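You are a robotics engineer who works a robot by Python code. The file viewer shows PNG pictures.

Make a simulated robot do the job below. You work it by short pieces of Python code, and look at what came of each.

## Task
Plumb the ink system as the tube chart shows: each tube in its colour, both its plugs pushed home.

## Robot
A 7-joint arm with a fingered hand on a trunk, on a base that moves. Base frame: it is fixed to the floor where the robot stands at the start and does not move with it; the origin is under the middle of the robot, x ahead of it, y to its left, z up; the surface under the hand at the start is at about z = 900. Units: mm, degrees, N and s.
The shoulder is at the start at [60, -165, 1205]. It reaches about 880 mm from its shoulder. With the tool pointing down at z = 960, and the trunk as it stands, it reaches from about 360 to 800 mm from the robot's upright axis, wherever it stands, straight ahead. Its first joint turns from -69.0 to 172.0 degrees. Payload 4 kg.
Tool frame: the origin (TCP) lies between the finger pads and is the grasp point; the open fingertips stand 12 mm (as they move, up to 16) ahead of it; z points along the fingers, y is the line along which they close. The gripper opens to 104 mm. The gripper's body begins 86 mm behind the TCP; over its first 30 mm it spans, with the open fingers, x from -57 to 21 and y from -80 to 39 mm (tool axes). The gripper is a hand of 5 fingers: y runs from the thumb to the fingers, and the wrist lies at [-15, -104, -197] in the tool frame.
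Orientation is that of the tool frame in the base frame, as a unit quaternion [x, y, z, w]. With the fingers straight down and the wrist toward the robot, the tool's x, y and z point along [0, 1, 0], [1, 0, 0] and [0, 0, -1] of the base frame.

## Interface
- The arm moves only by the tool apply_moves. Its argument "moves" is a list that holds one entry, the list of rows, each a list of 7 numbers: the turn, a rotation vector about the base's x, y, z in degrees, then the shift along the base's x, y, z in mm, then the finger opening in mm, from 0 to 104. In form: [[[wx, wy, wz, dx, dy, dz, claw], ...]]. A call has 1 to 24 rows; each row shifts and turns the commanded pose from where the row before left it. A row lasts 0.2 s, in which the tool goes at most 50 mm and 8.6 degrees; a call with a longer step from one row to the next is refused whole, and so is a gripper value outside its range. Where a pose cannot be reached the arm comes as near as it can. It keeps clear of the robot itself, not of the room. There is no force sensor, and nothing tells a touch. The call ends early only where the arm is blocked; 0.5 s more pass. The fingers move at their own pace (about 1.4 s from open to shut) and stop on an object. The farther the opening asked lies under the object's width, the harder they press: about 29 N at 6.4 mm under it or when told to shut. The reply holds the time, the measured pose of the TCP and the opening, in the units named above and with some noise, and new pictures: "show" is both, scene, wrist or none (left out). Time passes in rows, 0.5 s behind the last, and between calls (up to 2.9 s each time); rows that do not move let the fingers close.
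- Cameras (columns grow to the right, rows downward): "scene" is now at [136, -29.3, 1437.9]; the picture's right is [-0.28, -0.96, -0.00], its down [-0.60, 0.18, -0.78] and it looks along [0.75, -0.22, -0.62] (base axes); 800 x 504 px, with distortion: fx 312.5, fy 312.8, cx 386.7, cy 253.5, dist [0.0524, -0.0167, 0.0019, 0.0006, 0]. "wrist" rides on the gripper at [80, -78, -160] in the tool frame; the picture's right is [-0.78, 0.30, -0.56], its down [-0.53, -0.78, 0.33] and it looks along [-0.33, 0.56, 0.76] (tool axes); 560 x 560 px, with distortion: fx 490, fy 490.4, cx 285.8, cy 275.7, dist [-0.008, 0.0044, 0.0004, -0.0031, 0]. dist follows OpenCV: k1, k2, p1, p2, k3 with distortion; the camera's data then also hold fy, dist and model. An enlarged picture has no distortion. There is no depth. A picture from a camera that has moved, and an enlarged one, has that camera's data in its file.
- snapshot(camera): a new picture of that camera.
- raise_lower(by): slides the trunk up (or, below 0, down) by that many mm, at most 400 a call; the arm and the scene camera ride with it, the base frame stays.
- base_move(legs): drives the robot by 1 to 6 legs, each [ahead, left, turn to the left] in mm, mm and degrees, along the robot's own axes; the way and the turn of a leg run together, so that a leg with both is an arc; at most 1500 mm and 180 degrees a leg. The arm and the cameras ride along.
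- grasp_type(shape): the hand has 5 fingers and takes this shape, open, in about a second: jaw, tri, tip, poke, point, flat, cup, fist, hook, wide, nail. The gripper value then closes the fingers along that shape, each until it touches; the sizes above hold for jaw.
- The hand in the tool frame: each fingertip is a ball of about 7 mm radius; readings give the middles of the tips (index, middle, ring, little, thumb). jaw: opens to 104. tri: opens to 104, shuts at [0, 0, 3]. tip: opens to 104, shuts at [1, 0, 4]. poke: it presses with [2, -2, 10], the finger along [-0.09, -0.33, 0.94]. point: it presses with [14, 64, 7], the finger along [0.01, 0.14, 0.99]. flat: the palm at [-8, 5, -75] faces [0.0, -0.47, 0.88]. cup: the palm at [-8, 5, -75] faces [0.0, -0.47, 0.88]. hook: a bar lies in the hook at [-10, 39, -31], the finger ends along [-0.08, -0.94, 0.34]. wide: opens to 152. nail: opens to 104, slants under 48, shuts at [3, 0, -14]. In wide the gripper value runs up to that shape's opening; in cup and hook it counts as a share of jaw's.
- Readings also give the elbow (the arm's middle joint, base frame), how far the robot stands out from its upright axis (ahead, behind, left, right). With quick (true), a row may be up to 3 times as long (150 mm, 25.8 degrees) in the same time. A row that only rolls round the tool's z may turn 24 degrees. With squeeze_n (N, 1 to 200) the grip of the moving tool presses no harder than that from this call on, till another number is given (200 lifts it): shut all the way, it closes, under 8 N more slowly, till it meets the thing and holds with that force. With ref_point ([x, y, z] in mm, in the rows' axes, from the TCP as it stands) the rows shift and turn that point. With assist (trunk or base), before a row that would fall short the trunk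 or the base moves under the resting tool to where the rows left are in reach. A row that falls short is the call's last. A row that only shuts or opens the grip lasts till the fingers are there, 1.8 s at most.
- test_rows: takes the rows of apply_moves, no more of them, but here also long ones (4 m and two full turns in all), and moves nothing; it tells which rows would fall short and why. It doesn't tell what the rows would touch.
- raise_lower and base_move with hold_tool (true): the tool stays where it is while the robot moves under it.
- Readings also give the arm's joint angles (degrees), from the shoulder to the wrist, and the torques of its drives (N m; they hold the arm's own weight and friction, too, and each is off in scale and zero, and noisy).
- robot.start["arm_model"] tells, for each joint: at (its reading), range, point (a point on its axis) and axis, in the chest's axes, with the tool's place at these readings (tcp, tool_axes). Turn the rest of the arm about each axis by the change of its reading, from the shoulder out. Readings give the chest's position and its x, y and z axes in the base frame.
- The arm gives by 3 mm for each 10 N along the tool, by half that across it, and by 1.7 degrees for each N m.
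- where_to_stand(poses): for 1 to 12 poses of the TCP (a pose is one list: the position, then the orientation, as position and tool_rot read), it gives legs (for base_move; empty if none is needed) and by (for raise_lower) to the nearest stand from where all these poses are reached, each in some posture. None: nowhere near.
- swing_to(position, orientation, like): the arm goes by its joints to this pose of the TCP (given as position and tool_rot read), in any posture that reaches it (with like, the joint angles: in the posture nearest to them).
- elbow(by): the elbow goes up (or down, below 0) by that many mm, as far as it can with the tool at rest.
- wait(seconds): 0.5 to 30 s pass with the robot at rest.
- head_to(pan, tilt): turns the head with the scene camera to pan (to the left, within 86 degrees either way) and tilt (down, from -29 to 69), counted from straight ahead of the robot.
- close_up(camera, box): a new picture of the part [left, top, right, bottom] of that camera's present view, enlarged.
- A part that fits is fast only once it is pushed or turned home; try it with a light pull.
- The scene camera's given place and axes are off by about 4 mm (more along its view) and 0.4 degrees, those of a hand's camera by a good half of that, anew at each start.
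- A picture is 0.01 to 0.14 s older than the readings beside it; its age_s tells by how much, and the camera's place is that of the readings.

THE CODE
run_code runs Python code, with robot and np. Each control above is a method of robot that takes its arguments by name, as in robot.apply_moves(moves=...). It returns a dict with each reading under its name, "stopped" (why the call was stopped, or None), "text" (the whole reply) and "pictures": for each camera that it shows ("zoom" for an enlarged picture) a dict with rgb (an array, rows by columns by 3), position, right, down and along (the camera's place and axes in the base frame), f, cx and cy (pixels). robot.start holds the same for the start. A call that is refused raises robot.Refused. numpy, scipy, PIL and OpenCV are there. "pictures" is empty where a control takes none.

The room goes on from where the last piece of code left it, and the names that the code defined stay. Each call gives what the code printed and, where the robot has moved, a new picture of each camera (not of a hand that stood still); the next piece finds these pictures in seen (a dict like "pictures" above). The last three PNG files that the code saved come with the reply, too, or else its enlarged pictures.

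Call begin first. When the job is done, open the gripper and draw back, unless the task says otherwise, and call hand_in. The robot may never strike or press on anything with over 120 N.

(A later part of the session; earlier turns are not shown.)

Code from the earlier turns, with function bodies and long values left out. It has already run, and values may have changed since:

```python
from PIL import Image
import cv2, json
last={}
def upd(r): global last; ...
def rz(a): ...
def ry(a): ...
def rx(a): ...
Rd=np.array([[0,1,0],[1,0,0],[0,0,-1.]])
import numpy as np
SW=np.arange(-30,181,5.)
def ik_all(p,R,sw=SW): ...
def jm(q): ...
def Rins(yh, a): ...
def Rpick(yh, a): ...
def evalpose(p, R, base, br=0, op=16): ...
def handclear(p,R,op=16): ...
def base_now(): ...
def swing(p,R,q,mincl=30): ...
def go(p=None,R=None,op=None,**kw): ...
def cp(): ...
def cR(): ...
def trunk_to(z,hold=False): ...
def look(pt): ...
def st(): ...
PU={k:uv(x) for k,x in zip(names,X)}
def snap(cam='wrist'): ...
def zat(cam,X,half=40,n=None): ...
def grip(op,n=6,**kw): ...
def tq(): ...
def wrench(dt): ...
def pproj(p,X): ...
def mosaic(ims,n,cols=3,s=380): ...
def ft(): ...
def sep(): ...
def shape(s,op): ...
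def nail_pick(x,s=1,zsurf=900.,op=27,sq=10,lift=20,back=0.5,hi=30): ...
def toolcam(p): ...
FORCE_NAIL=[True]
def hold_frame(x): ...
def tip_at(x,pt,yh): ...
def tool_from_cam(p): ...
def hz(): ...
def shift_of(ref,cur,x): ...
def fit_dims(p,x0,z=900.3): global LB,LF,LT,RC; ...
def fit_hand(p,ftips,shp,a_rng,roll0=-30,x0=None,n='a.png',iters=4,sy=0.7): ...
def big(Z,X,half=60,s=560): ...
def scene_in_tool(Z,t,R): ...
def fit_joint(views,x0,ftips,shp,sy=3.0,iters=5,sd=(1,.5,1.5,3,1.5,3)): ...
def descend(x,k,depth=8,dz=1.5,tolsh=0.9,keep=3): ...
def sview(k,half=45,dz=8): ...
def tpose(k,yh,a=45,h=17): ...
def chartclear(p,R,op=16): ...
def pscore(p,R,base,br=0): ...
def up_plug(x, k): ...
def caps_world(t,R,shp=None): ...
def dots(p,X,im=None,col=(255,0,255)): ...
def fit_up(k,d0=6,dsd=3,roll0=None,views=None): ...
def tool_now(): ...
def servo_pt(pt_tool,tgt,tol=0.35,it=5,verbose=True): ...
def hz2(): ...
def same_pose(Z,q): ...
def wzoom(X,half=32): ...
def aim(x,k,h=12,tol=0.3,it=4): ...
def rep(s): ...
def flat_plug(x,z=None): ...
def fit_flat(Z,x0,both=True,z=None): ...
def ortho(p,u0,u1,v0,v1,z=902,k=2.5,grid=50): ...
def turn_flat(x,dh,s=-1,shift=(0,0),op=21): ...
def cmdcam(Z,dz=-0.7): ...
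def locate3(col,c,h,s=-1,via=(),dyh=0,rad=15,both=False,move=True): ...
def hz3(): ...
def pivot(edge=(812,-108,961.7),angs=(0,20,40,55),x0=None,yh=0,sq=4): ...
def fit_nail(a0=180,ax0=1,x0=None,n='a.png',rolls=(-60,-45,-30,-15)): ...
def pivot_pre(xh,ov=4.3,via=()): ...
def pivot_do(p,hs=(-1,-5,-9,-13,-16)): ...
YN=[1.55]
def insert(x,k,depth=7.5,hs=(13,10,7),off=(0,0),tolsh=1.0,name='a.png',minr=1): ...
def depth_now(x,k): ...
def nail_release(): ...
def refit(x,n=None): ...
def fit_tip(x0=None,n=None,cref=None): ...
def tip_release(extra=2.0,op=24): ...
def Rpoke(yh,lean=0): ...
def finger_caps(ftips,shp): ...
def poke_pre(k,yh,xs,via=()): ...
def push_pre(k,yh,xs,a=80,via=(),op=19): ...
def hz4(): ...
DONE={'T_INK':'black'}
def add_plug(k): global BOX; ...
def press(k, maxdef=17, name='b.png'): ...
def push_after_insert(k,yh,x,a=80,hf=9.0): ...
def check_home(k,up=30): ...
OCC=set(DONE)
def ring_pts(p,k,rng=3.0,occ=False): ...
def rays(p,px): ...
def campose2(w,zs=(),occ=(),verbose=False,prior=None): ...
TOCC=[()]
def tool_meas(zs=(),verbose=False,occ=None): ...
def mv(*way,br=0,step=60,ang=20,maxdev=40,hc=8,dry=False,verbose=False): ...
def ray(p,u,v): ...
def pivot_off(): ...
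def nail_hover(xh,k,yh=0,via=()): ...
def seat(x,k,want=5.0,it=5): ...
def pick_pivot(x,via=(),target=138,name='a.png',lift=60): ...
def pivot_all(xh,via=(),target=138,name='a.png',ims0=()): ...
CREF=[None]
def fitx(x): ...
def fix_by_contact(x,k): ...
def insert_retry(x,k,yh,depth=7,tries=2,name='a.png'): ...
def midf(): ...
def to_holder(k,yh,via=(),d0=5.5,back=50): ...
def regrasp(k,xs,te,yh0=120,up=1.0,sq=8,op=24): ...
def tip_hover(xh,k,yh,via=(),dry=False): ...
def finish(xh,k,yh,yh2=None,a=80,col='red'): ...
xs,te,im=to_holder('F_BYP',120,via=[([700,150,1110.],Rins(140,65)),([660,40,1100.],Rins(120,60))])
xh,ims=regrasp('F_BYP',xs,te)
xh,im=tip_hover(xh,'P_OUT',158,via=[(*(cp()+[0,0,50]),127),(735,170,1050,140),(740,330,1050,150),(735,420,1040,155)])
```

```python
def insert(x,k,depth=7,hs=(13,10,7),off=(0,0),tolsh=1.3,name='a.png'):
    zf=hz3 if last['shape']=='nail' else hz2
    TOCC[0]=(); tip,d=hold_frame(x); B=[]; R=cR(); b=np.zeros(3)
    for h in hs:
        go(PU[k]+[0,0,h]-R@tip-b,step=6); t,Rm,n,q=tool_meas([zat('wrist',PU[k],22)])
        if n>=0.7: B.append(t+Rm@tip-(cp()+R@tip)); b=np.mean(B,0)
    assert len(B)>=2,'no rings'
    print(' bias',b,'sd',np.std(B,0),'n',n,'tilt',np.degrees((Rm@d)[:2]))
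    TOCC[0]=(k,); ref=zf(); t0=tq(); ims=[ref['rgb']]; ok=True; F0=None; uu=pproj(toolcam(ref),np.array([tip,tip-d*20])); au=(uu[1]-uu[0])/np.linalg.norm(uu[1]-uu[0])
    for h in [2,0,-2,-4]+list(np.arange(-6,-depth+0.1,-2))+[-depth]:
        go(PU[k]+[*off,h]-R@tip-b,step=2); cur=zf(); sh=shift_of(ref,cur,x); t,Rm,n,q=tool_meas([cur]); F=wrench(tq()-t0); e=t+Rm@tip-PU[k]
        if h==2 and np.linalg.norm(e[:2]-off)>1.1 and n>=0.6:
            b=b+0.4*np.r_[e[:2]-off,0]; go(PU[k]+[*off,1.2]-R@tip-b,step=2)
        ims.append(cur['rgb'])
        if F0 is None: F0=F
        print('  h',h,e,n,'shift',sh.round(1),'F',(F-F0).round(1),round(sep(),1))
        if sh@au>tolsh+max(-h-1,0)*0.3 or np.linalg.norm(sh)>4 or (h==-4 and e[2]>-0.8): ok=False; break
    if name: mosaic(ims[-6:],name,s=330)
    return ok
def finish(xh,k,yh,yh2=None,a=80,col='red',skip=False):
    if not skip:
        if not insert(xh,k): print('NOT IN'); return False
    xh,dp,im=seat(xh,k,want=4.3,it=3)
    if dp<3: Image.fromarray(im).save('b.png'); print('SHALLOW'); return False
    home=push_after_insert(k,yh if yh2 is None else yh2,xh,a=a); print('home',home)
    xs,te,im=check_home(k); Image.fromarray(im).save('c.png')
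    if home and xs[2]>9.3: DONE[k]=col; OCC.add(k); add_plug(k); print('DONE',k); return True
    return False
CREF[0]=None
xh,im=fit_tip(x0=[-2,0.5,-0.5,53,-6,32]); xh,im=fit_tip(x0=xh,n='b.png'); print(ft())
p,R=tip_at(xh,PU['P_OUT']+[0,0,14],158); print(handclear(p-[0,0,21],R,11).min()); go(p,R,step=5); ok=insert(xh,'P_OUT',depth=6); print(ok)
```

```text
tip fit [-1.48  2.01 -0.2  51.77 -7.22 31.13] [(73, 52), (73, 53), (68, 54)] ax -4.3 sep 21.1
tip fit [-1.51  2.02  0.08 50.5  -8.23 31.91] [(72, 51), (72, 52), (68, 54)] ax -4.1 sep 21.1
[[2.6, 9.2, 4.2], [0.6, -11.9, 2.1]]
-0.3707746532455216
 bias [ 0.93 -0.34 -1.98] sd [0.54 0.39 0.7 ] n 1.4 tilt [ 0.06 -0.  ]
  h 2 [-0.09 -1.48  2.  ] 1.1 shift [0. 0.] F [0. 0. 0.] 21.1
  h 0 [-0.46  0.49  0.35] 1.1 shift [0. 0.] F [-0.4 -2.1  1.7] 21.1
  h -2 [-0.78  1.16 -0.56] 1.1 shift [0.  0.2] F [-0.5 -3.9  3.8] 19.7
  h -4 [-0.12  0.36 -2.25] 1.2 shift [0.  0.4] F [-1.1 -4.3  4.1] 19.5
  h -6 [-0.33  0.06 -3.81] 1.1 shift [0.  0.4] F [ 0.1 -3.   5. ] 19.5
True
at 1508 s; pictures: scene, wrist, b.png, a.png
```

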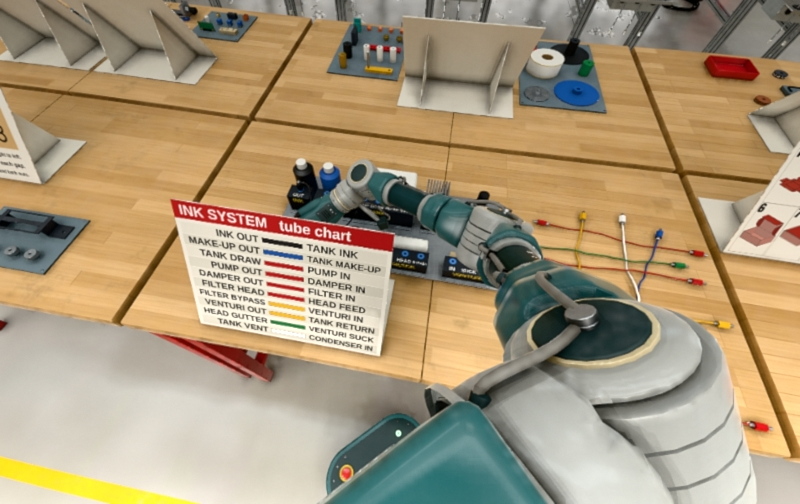

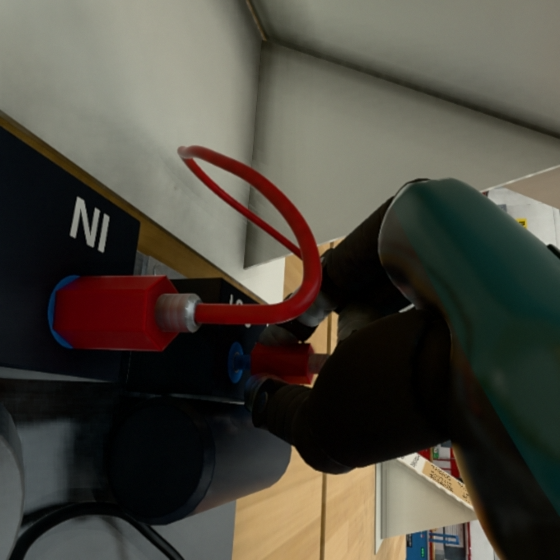

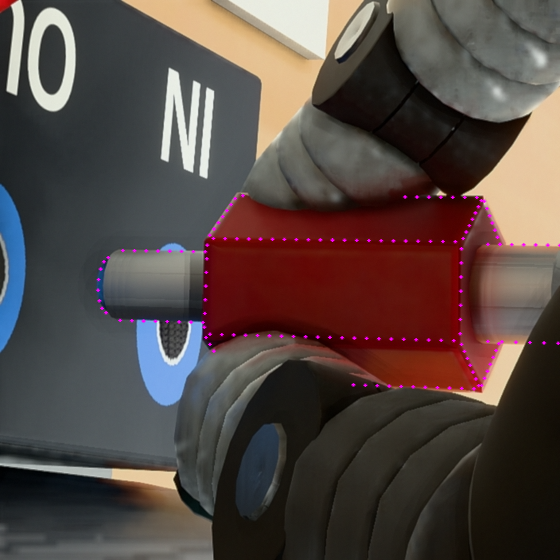

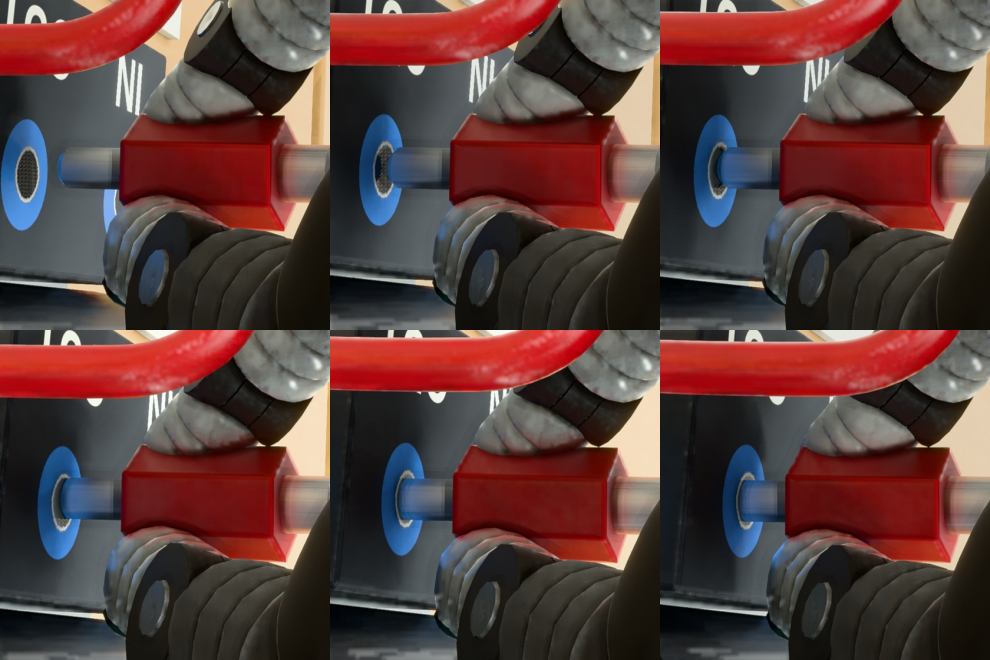

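```python
print(handclear(cp(),cR(),9).round())
finish(xh,'P_OUT',158,150,skip=True)
```

```text
[ 7. 15. 32. 36.  3. 12. 36. 30. 37. 51. 63. 40. 57. 67. 44. 69. 43. 63.
 67. 52. 88.]
tip fit [-2.15  1.94 -0.43 50.61 -8.29 29.67] [(68, 51), (63, 52), (60, 55)] ax -4.9 sep 19.5
  tip [ 0.02 -0.14 -2.69] depth 2.8 tilt [0.19 0.12] slip 0.0 defl 0.5 1.0
tip fit [-2.19  1.75 -0.75 52.44 -5.77 29.06] [(60, 52), (59, 51), (58, 52)] ax -5.1 sep 19.5
  tip [-0.16  0.97 -4.51] depth 4.1 tilt [-1.51  2.66] slip 0.3 defl -0.0 0.8
tip fit [-2.46  1.68 -1.22 53.26 -5.51 29.39] [(51, 53), (51, 53), (50, 53)] ax -5.6 sep 19.5
  tip [-0.11  1.42 -4.56] depth 4.0 tilt [-1.41  3.62] slip 0.8 defl 0.9 0.7
tip fit [-2.94  1.75 -1.63 52.5  -5.7  28.63] [(51, 52), (51, 51), (48, 55)] ax -6.2 sep 19.5
  tip [-2.39  3.12 -4.41] depth 3.3 tilt [-1.55  2.85] slip 1.4 defl 1.9 0
 bias [ 0.61  0.09 -1.59] 2
 press sep 20.2 4.2 [[1.0, 7.4, 3.5], [-0.4, -12.8, 3.0]]
   -3 [-0.7  0.9 14.3] 0.6 defl 0.4 F 8.9 18.3
   -6 [-1.2  0.9 13.9] 0.6 defl 3.0 F 10.2 17.8
   -9 [-1.5  1.9 12.8] 0.6 defl 4.9 F 12.5 17.2
   -11 [-1.2  2.6 11.4] 0.6 defl 5.5 F 12.3 17.1
   -13 [-1.4  3.  11.1] 0.6 defl 7.2 F 15.2 17.1
   -15 [-1.3  2.6 11.6] 0.6 defl 9.7 F 18.3 17.1
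   -17 [-1.5  2.7 11.4] 0.6 defl 11.5 F 17.6 15.8
   -19 [-1.5  2.9 11.3] 0.6 defl 13.4 F 24.7 16.3
   -21 [-1.8  3.1 11.1] 0.6 defl 15.2 F 25.9 16.2
   -23 [-2.8  1.5  6. ] 0.7 defl 12.1 F 20.6 16.5
home True
standing P_OUT [-0.09 -0.17  9.32  0.19 -0.   46.78] [74, 73, 73, 73] rings 1.0 tool err [-0.24  0.91 -2.57]
DONE P_OUT
at 1531 s; pictures: scene, wrist, b.png, c.png
```

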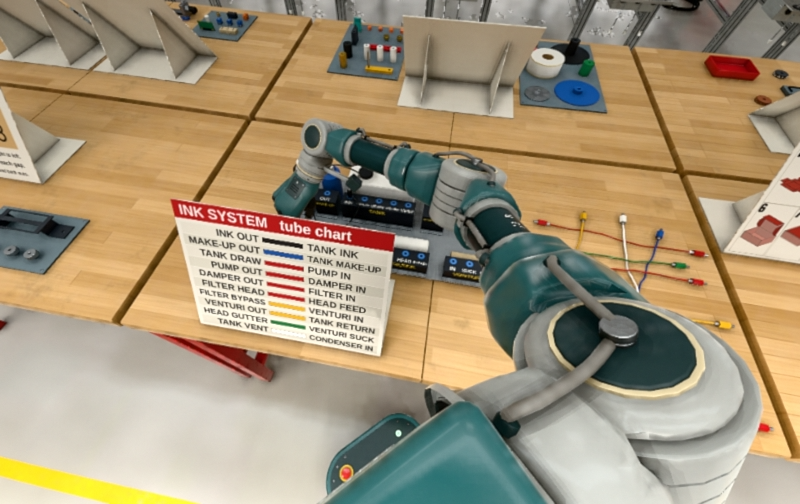

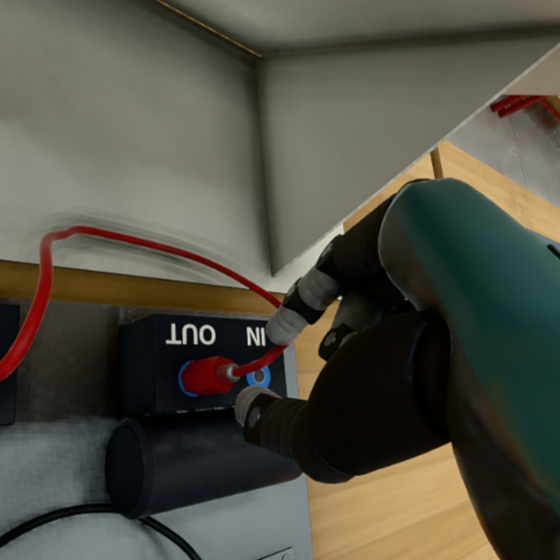

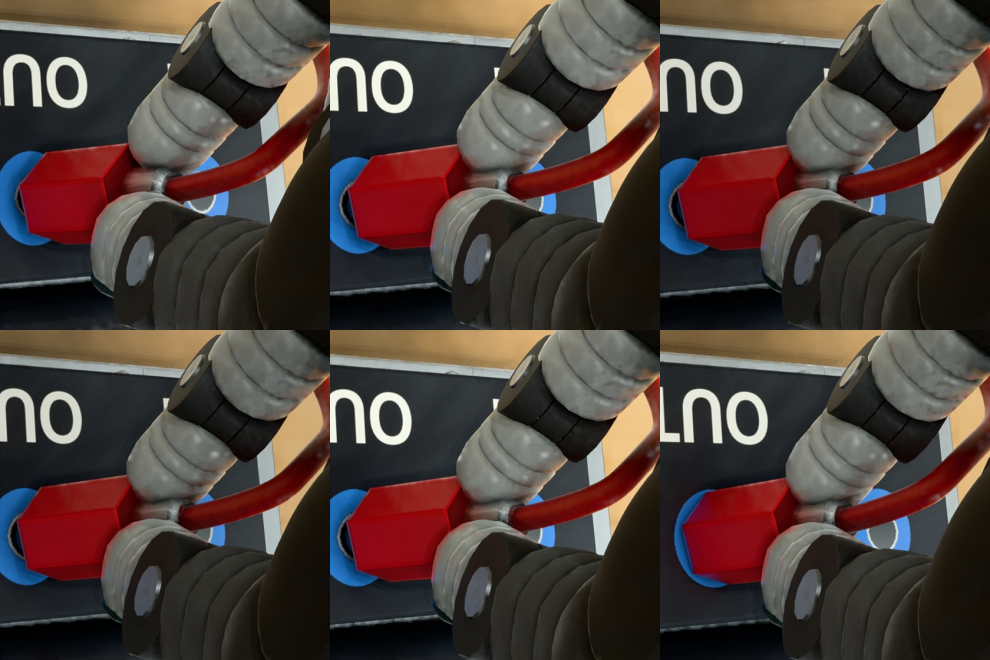

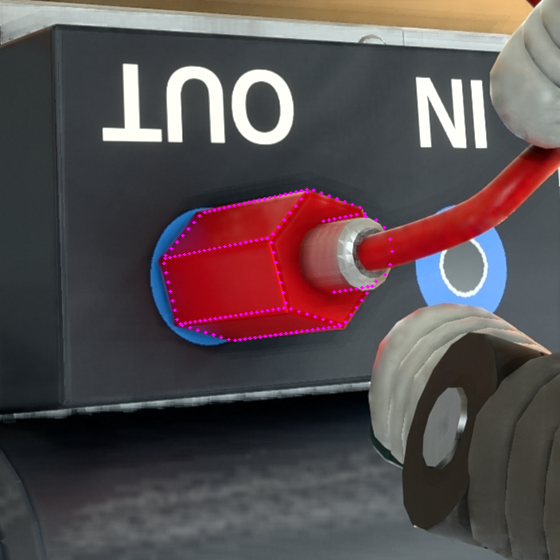

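```python
go(cp()+[8,-10,55],step=12); mv(([730,200,1110.],Rins(130,70)),([760,60,1100.],Rins(110,70)))
look([700,-380,900]); Z=zat('scene',[690,-400,900],230); Image.fromarray(ortho(Z,400,960,-680,-130,k=1.7)).save('a.png'); st()
```

```text
plan n 6 cost 44 dev 4 clear 57 minjm 43 qend [ 61.  92. -83. 101. 121. -37. -85.]
t 1540.8 p [ 759.86   60.2  1099.9 ] cmd [ 760.   60. 1100.] op 20.6 J [ 50.  91. -71. 102. 120. -38. -83.] el [ 554. -288. 1405.] base [ 159.   27.   43. 1409.]
at 1541 s; pictures: scene, wrist, a.png
```

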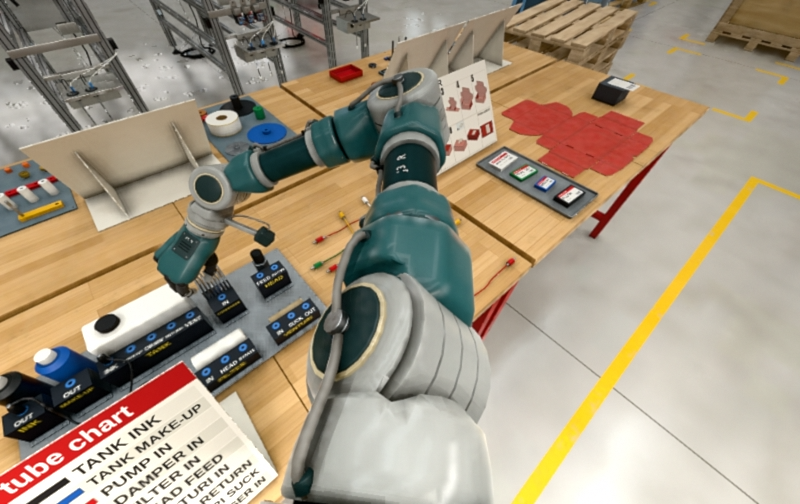

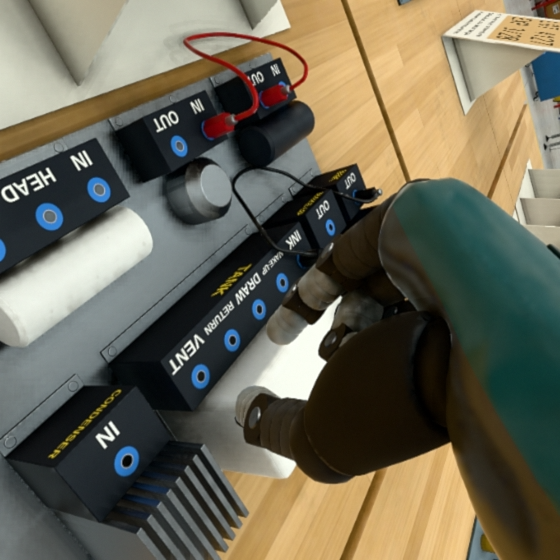

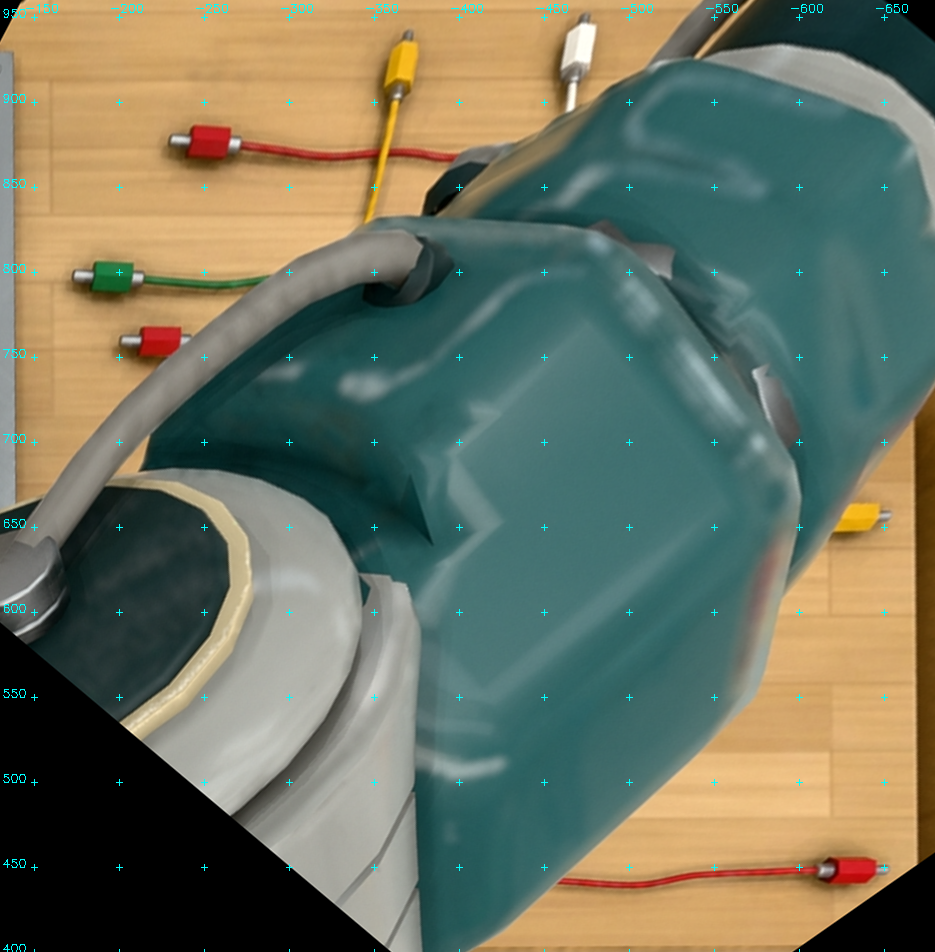

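```python
def relax(sw=50):
    p,R=cp(),cR(); b=base_now(); C=rz(b[2]); c=np.array([b[0],b[1],b[3]]); q,E,W=ik_all(C.T@(p-c),C.T@R); q0=np.array(last['joint angles']); br=int(q0[5]>0); q=q[:,br]
    _,cl,_=evalpose(p,R,b,br); i=int(np.abs(q-q0).max(1).argmin()); j=int(np.abs(SW-sw).argmin()); s=1 if j>i else -1; cur=q0; lastok=i
    for m in range(i+s,j+s,s):
        if jm(q[m])<12 or cl[m]<min(40,cl[i]) or np.abs(q[m]-q[m-s]).max()>25: break
        lastok=m
        if np.abs(q[m]-cur).max()>16: swing(p,R,q[m],-99); cur=q[m]
    if np.abs(q[lastok]-cur).max()>5: swing(p,R,q[lastok],-99)
    print('relax',SW[i],'->',SW[lastok],np.round(last['joint angles']))
relax(35)
Z=zat('scene',[690,-400,900],230); Image.fromarray(ortho(Z,400,960,-680,-130,k=1.7)).save('a.png'); st()
```

```text
relax 90.0 -> 35.0 [  3.  42.  26. 103.  74. -92. -75.]
t 1548.1 p [ 759.08   59.48 1100.5 ] cmd [ 760.   60. 1100.] op 20.6 J [  3.  42.  26. 103.  74. -92. -75.] el [ 494. -193. 1141.] base [ 159.   28.   43. 1389.]
at 1548 s; pictures: scene, wrist, a.png
```

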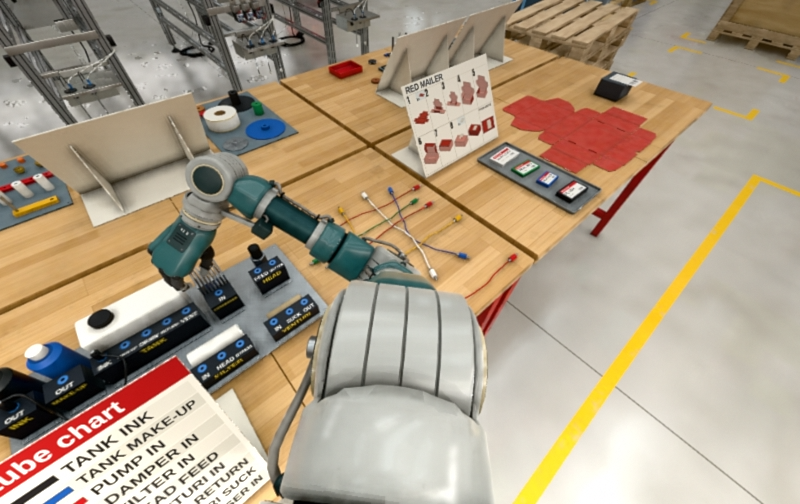

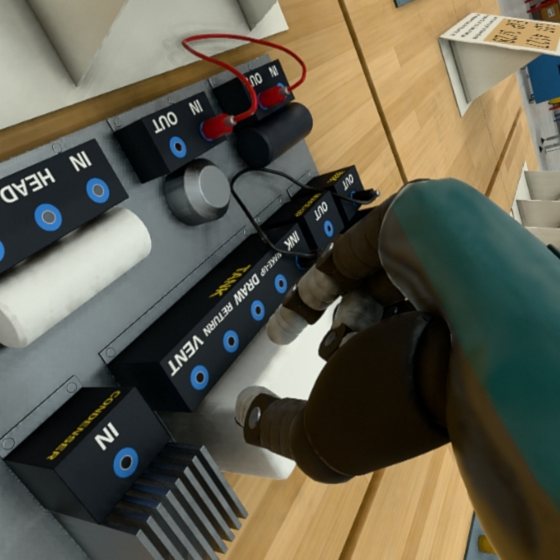

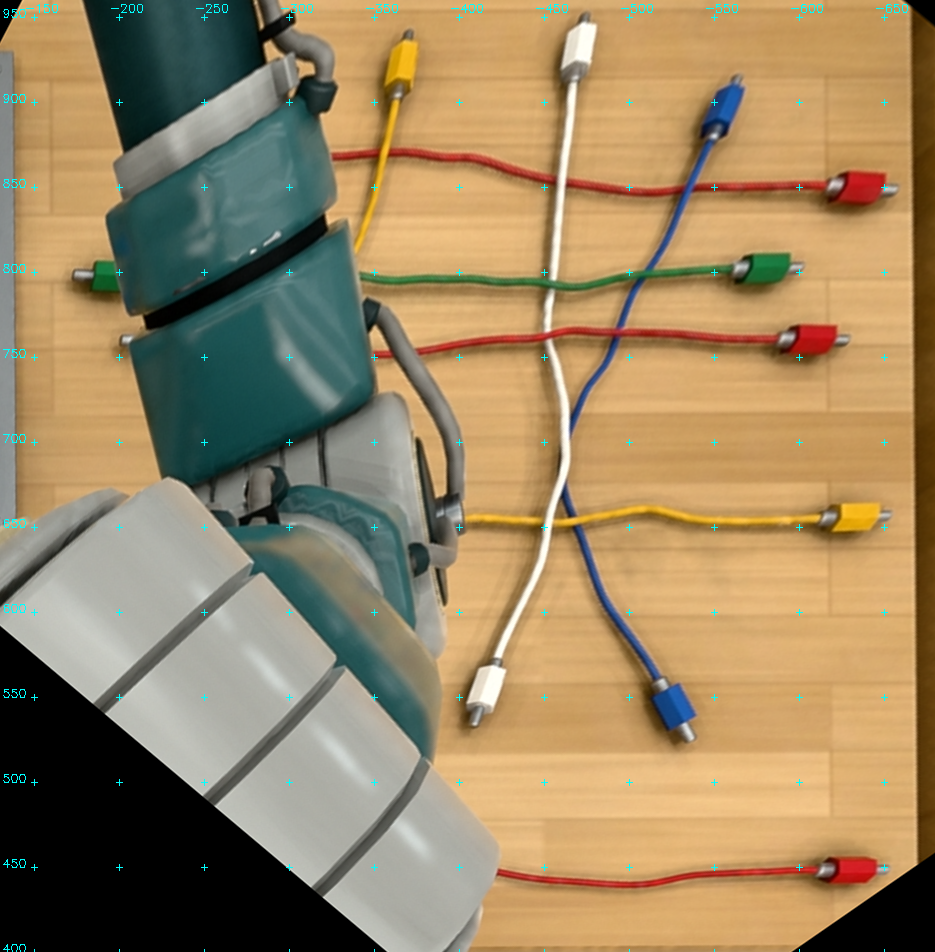

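```python
trunk_to(1410,hold=True); shape('nail',25); FORCE_NAIL[0]=True
x,im=locate3('blue',[543,-526],-150,via=[([700,-150,1080.],Rpick(50,0)),([620,-400,1050.],Rpick(-20,0))],both=True); Image.fromarray(im).save('a.png'); st()
def Rt(yh,tilt): return rz(yh)@ry(-tilt)@Rd
lift_way=[([560,-520,1000.],Rpick(-55,0)),([620,-500,1080.],Rpick(-45,0)),([690,-490,1190.],Rt(-35,10)),([730,-480,1310.],Rt(-30,20)),([640,-340,1310.],Rt(-10,25)),([545,-200,1310.],Rt(0,30)),([545,-190,1250.],Rt(0,25)),([560,-80,1130.],Rt(0,10)),([600,30,1040.],Rpick(0,0))]
path=mv(*lift_way,dry=True,verbose=True)
```

```text
plan n 13 cost 40 dev 1 clear 87 minjm 27 qend [-38.  11.  88.  90.  24. -63.  24.]
flat [ 543.07 -525.03 -151.51] [100, 76]
flat [ 544.15 -525.36 -151.45] [101]
flat [ 544.24 -525.24 -151.46] [102]
t 1568.3 p [ 528.88 -540.65  948.3 ] cmd [ 528.68 -541.2   948.92] op 25.2 J [-36.  10.  87.  87.  23. -59.  24.] el [ 225. -238. 1143.] base [ 155.   25.   43. 1410.] 
Traceback (most recent call last):
  File "code191", line 6, in <module>
    path=mv(*lift_way,dry=True,verbose=True)
  File "code167", line 7, in mv
    r=plan(W,br=br,step=step,ang=ang); assert r is not None,'unreachable'
                                              ^^^^^^^^^^^^^
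AssertionError: unreachable
at 1568 s; pictures: scene, wrist, a.png
```

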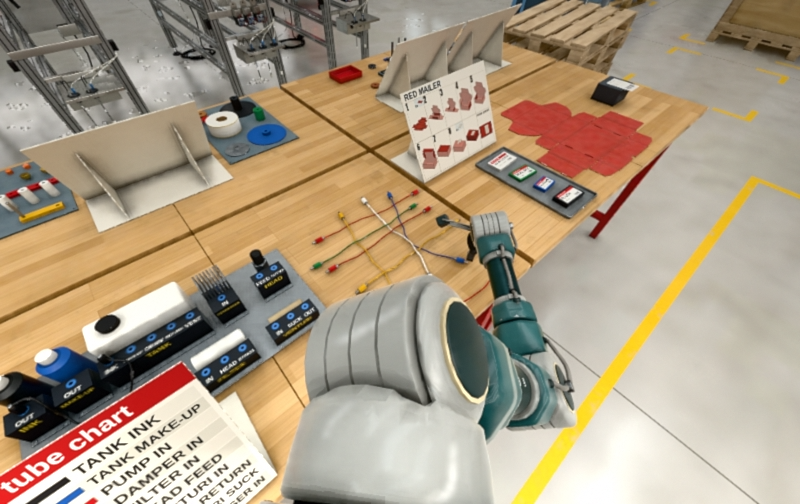

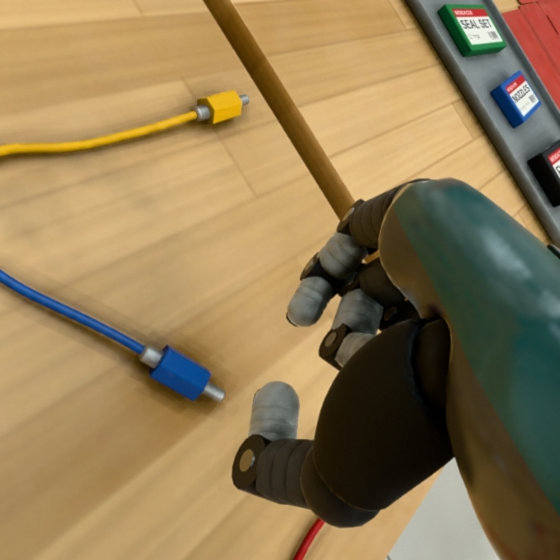

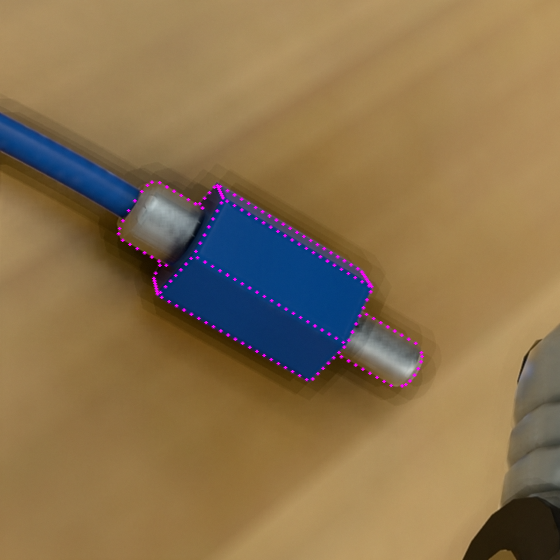

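```python
def Rg(yh,fw,sd): return rz(yh)@ry(-fw)@rx(sd)@Rd
b=base_now()
print((Rg(0,20,0)@[0,0,1]).round(2),(Rg(0,0,20)@[0,0,1]).round(2))
for p_ in ([690,-490,1190],[720,-470,1300],[640,-340,1300],[545,-200,1300],[560,-220,1300],[545,-190,1240],[560,-80,1130]):
    o=[(round(pscore(p_,Rg(yh,fw,sd),b)),yh,fw,sd) for yh in (-45,-20,0,20,45) for fw in (0,15,30,45) for sd in (-20,0,20)]
    o=[x_ for x_ in o if x_[0]>=22]; o.sort(key=lambda x_:x_[2]+abs(x_[3])+abs(x_[1])*0.3); print(p_,o[:7])
```

```text
[ 0.34  0.   -0.94] [ 0.    0.34 -0.94]
[690, -490, 1190] [(22, -20, 0, 0), (27, 0, 15, 0), (25, 0, 0, -20), (29, -20, 15, 0), (24, -20, 0, -20), (22, 20, 0, -20), (30, -45, 15, 0)]
[720, -470, 1300] [(22, -20, 15, 0), (28, 0, 30, 0), (24, 0, 15, -20), (30, -20, 30, 0), (23, -20, 15, -20), (22, -20, 15, 20), (22, 20, 15, -20)]
[640, -340, 1300] [(22, 20, 30, 0), (24, 0, 30, 20), (28, 20, 45, 0), (29, 0, 45, 20), (24, 20, 45, 20), (26, 45, 45, -20)]
[545, -200, 1300] []
[560, -220, 1300] []
[545, -190, 1240] []
[560, -80, 1130] []
at 1568 s; pictures: none, as the robot has not moved
```

```python
for p_ in ([640,-340,1300],[600,-260,1300],[560,-200,1300],[590,-190,1290],[560,-190,1240],[570,-80,1130]):
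    o=[(round(pscore(p_,Rg(yh,fw,sd),b)),yh,fw,sd) for yh in range(-40,200,20) for fw in (0,20,40,60) for sd in (-40,-20,0,20,40)]
    o=[x_ for x_ in o if x_[0]>=14]; o.sort(key=lambda x_:x_[2]+abs(x_[3])-x_[0]); print(p_,o[:8])
```

```text
[640, -340, 1300] [(18, 0, 20, 0), (16, 20, 20, 0), (26, 20, 40, 0), (19, -20, 20, 20), (19, 40, 40, 0), (18, 0, 20, 20), (18, 40, 20, -20), (17, -40, 0, 40)]
[600, -260, 1300] [(22, 40, 40, 0), (15, 20, 20, 20), (15, 60, 40, 0), (14, -20, 0, 40), (14, 0, 20, 20), (14, 60, 20, -20), (28, 40, 60, 0), (23, 20, 40, 20)]
[560, -200, 1300] [(17, 60, 40, 0), (22, 60, 60, 0), (19, 40, 40, 20), (17, 40, 60, 0), (17, 80, 40, -20), (16, 20, 20, 40), (14, 60, 40, -20), (24, 40, 60, 20)]
[590, -190, 1290] [(20, 60, 40, 0), (14, 40, 20, 20), (14, 40, 40, 0), (25, 60, 60, 0), (21, 40, 40, 20), (19, 80, 40, -20), (18, 20, 20, 40), (18, 40, 60, 0)]
[560, -190, 1240] [(19, 60, 40, 0), (15, 40, 20, 20), (14, 40, 40, 0), (23, 60, 60, 0), (20, 40, 40, 20), (19, 40, 60, 0), (18, 20, 20, 40), (18, 80, 40, -20)]
[570, -80, 1130] [(17, 80, 20, 0), (15, 60, 0, 20), (15, 100, 20, 0), (14, 80, 0, 20), (21, 80, 40, 0), (19, 40, 0, 40), (19, 60, 20, 20), (18, 60, 40, 0)]
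at 1568 s; pictures: none, as the robot has not moved
```

```python
YN[0]=0.2
ok=nail_pick(x,s=-1,back=0.5,lift=40,sq=6,op=25); assert ok
xh,im0=fit_nail(n=None); ims=[]
mv(([560,-520,1000.],Rg(-55,0,0)),([620,-500,1080.],Rg(-45,5,0))); ims.append(zat('scene',[720,-470,960],200)['rgb'])
mv(([690,-490,1190.],Rg(-25,15,0))); ims.append(zat('scene',[720,-470,960],200)['rgb'])
mv(([720,-470,1310.],Rg(-10,30,0))); upd(robot.wait(seconds=1)); ims.append(zat('scene',[720,-470,960],200)['rgb']); print(sep())
Image.fromarray(np.vstack([np.hstack([cv2.resize(i,(600,380)) for i in ims[:2]]),np.hstack([cv2.resize(ims[2],(600,380)),cv2.resize(im0,(600,380))])])).save('a.png')
```

```text
nail F 2.7 sep 26.8 -> 26.2 [[3.1, 11.7, -13.6], [2.1, -14.5, -14.4]]
nail fit [  2.89   0.12 -12.05 182.03   1.76 -54.17] [(69, 182), (69, 182), (68, 183), (68, 183), (63, 184), (62, 183)] lat -2.2 ax -0.2 sep 26.2
plan n 4 cost 4 dev 1 clear 50 minjm 25 qend [-41.  19.  87. 100.  30. -70.  21.]
plan n 3 cost 7 dev 1 clear 196 minjm 23 qend [-42.  29.  95. 100.  46. -69.   2.]
plan n 3 cost 7 dev 1 clear 219 minjm 23 qend [-41.  35. 107. 100.  62. -70. -13.]
23.6
at 1589 s; pictures: scene, wrist, a.png
```

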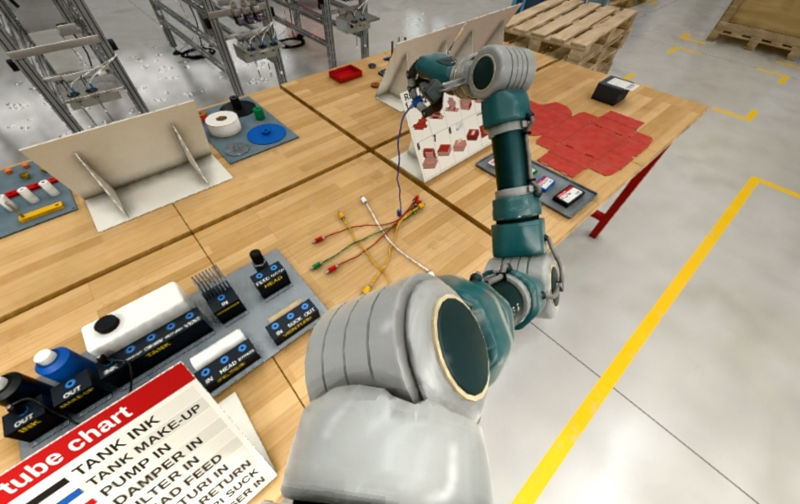

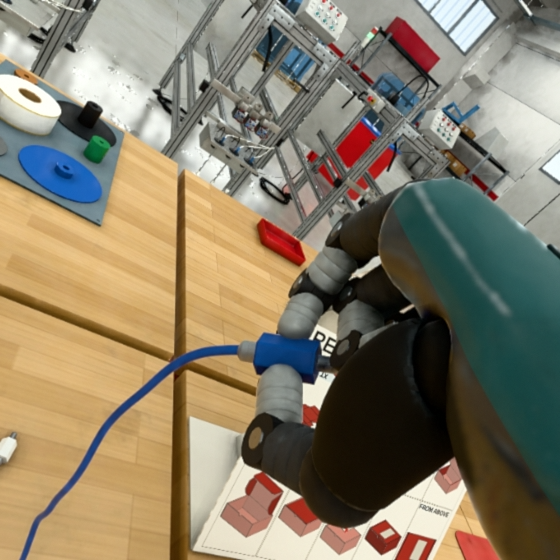

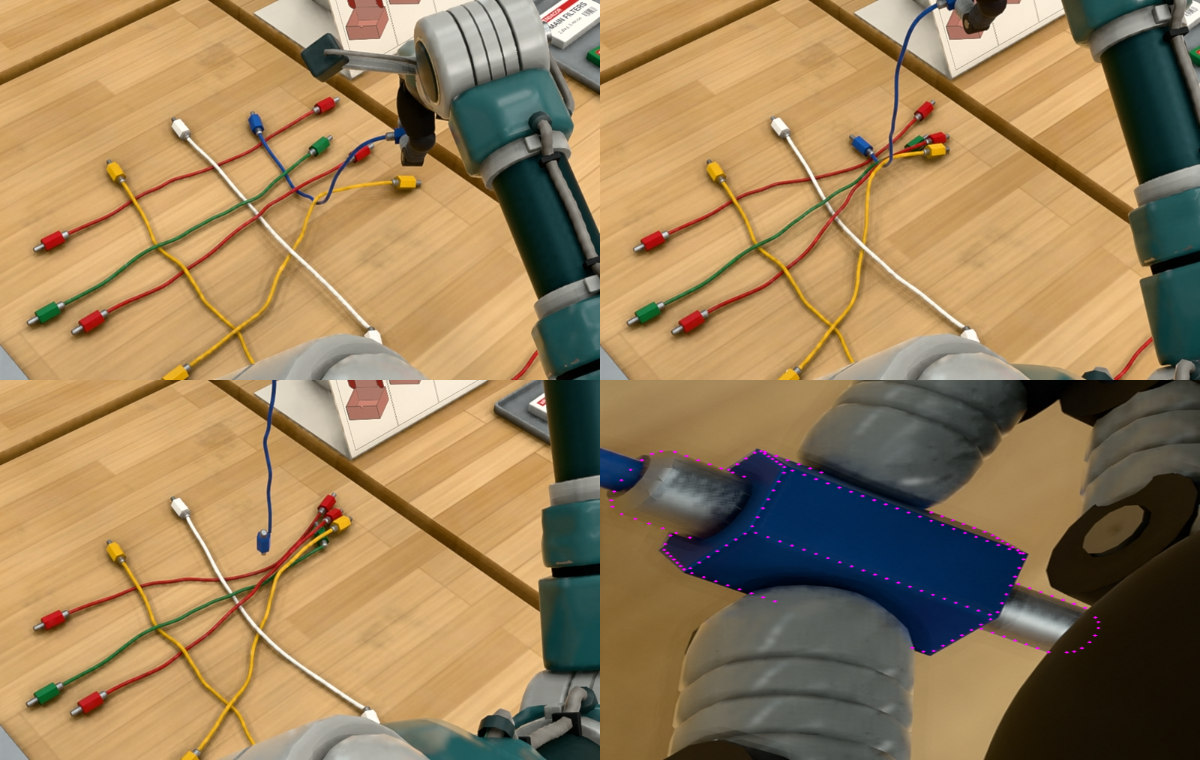

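```python
mv(([640,-340,1315.],Rg(20,40,0)),([555,-215,1315.],Rg(55,50,0))); upd(robot.wait(seconds=2))
mv(([555,-205,1250.],Rg(55,50,0)),([565,-110,1130.],Rg(60,35,0)),([590,-10,1040.],Rg(40,10,0)),([600,10,1000.],Rg(20,0,0))); st()
xh,im=fit_nail((185,235),0,n='a.png'); Image.fromarray(ortho(snap(),440,720,-300,120,k=2)).save('b.png')
```

```text
plan n 6 cost 27 dev 1 clear 232 minjm 25 qend [-36.  15. 107. 117. 129. -90. -46.]
plan n 10 cost 241 dev 4 clear 69 minjm 6 qend [-30.  10.  24. 135.  12. -73.  14.]
t 1613.8 p [600.06  11.24 999.  ] cmd [ 600.   10. 1000.] op 8.4 J [-31.  11.  23. 135.  13. -72.  15.] el [ 251. -214. 1115.] base [ 156.   28.   43. 1412.] 
nail fit [  1.31   0.08  -9.06 223.9    2.11 -27.86] [(65, 224), (62, 226), (37, 226), (33, 223), (32, 222), (28, 225)] lat -4.8 ax -2.6 sep 23.9
at 1614 s; pictures: scene, wrist, a.png, b.png
```

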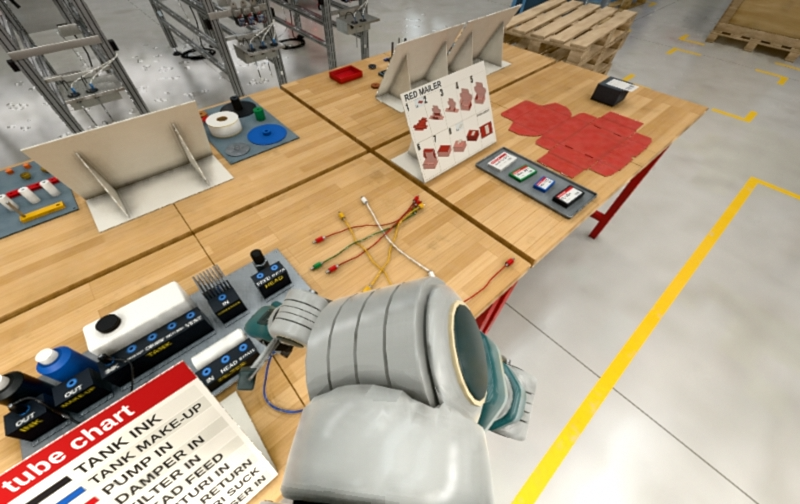

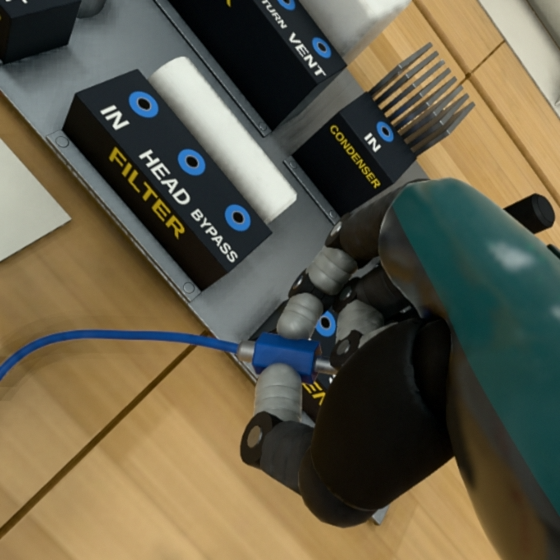

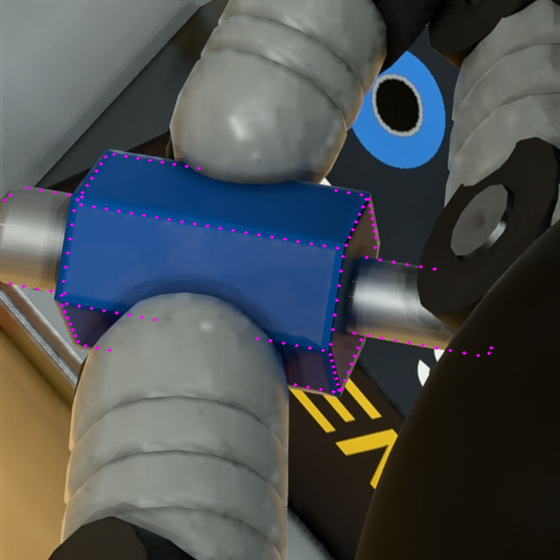

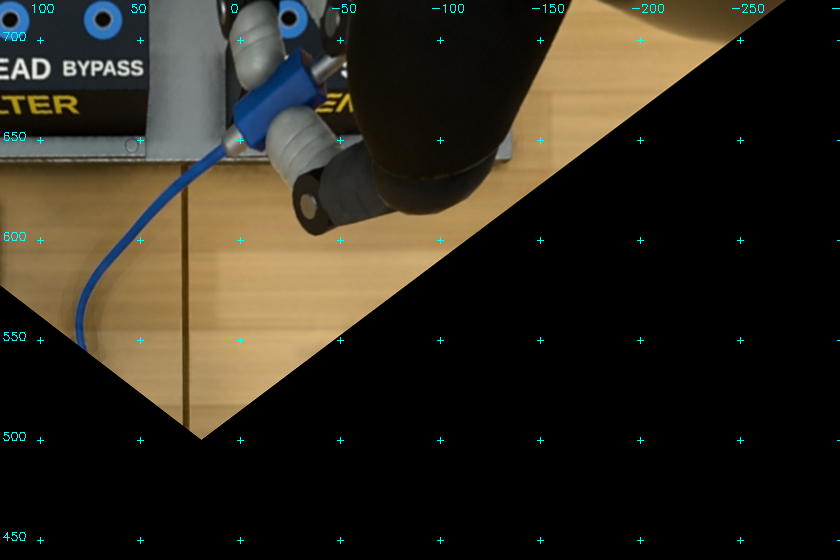

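```python
def set_down(c,yh=0):
    R=Rpick(yh,0); mv(([c[0],c[1],950.],R)); grip(0,2,squeeze_n=4); go([c[0],c[1],915],step=8); go([c[0],c[1],892],step=2.5); grip(19,5); grip(25,4); go(cp()+[0,0,30],step=10)
set_down([585,-50])
mv(([540,-130,1060.],Rpick(60,0))); Image.fromarray(ortho(snap(),420,680,-260,140,k=2.2)).save('b.png')
```

```text
plan n 2 cost 41 dev 1 clear 38 minjm 11 qend [-41.  12.  21. 130.  -1. -63.  41.]
plan n 3 cost 154 dev 5 clear 29 minjm 10 qend [-55.  15.  60. 132.  78. -72. -45.]
at 1629 s; pictures: scene, wrist, b.png
```

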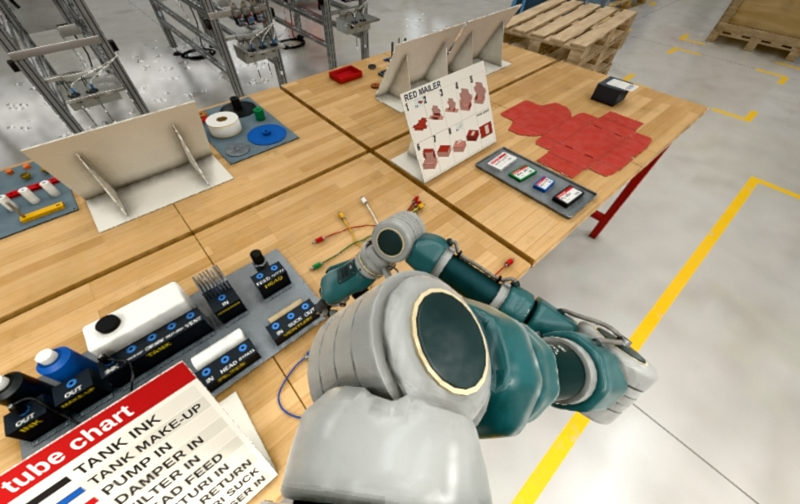

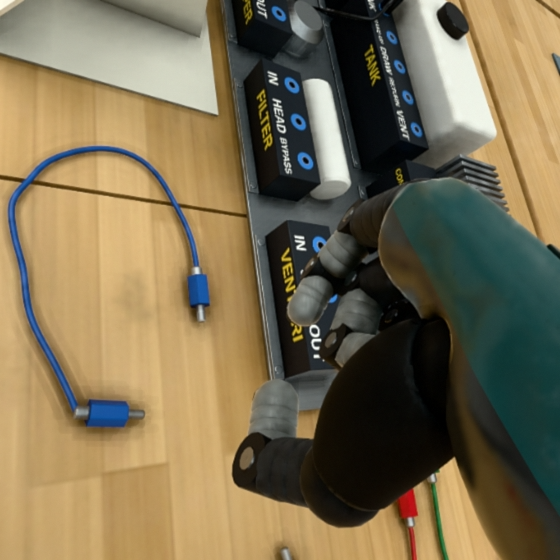

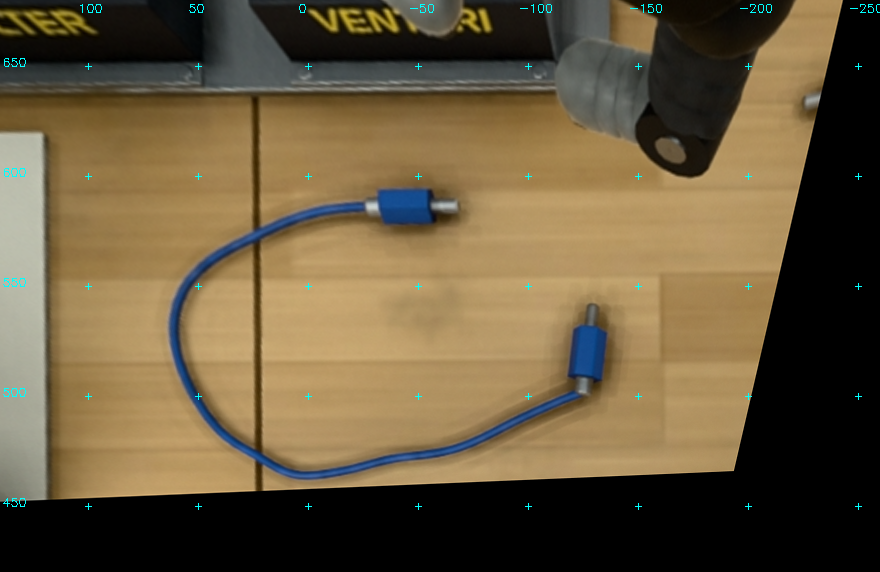

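```python
YN[0]=0.2
x,im=locate3('blue',[520,-126],-3,both=True)
xh=pick_pivot(x,via=[([560,-130,1000.],Rpick(50,0)),([680,-160,1020.],Rpick(10,0))])
assert xh[3]<153
xh,im=nail_hover(xh,'F_BYP',via=[([750,-80,1030.],Rpick(0,0))]); Image.fromarray(im).save('b.png'); st()
```

```text
plan n 2 cost 18 dev 2 clear 87 minjm 19 qend [-42.  16.  51. 117.  76. -86. -76.]
flat [ 517.47 -130.33   -6.72] [99, 77]
flat [ 517.46 -130.6    -6.43] [101]
flat [ 518.14 -129.98   -6.53] [101]
nail F 3.6 sep 27.1 -> 26.5 [[4.3, 13.4, -13.8], [3.3, -13.1, -16.1]]
nail fit [  3.49   0.18 -13.77 180.78  -0.   -54.5 ] [(76, 181), (75, 181), (75, 181), (74, 181), (74, 179), (73, 180)] lat -0.5 ax -0.7 sep 26.5
plan n 8 cost 56 dev 1 clear 36 minjm 18 qend [-14.  33.  36.  98.  24. -68.  19.]
nail fit [  2.46   0.07 -10.72 181.29   0.47 -44.72] [(69, 181), (69, 181), (69, 181), (69, 181), (64, 180), (63, 178)] lat -3.6 ax 0.3 sep 25.2
 bias [-0.7   0.55 -0.44] [0.19 0.24 0.05] 3
 D 13.6
-1 25.3; -5 23.9; 
nail fit [  1.01   0.2  -11.76 150.09   0.22 -39.42] [(58, 150), (58, 150), (58, 150), (54, 149), (50, 149), (50, 149)] lat -1.3 ax 2.8 sep 23.9
nail fit [  0.75   0.11 -12.19 144.27   0.77 -38.82] [(59, 144), (57, 144), (57, 143), (57, 143), (56, 144), (44, 146)] lat -0.5 ax 2.9 sep 23.9
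nail fit [  0.65   0.24 -13.39 137.07   2.15 -32.63] [(50, 137), (49, 137), (49, 138), (45, 137), (45, 137), (45, 137)] lat 0.8 ax 2.2 sep 23.9
nail fit [  0.87   0.1  -12.8  145.54  -0.91 -39.51] [(59, 146), (59, 146), (59, 146), (56, 145), (38, 143), (29, 144)] lat -0.1 ax 2.4 sep 23.6
 score 30 clear 3.0
plan n 6 cost 32 dev 4 clear 35 minjm 28 qend [-25.  11.  30. 108.  65. -38.  17.]
nail fit [  0.96   0.07 -12.84 147.11  -0.97 -39.9 ] [(62, 147), (61, 147), (61, 147)] lat -0.2 ax 2.3 sep 23.1
t 1672.4 p [680.61  76.38 967.5 ] cmd [681.67  76.68 966.83] op 8.8 J [-27.  13.  27. 104.  71. -33.  12.] el [ 273. -201. 1110.] base [ 157.   28.   43. 1411.]
at 1672 s; pictures: scene, wrist, a.png, b.png
```

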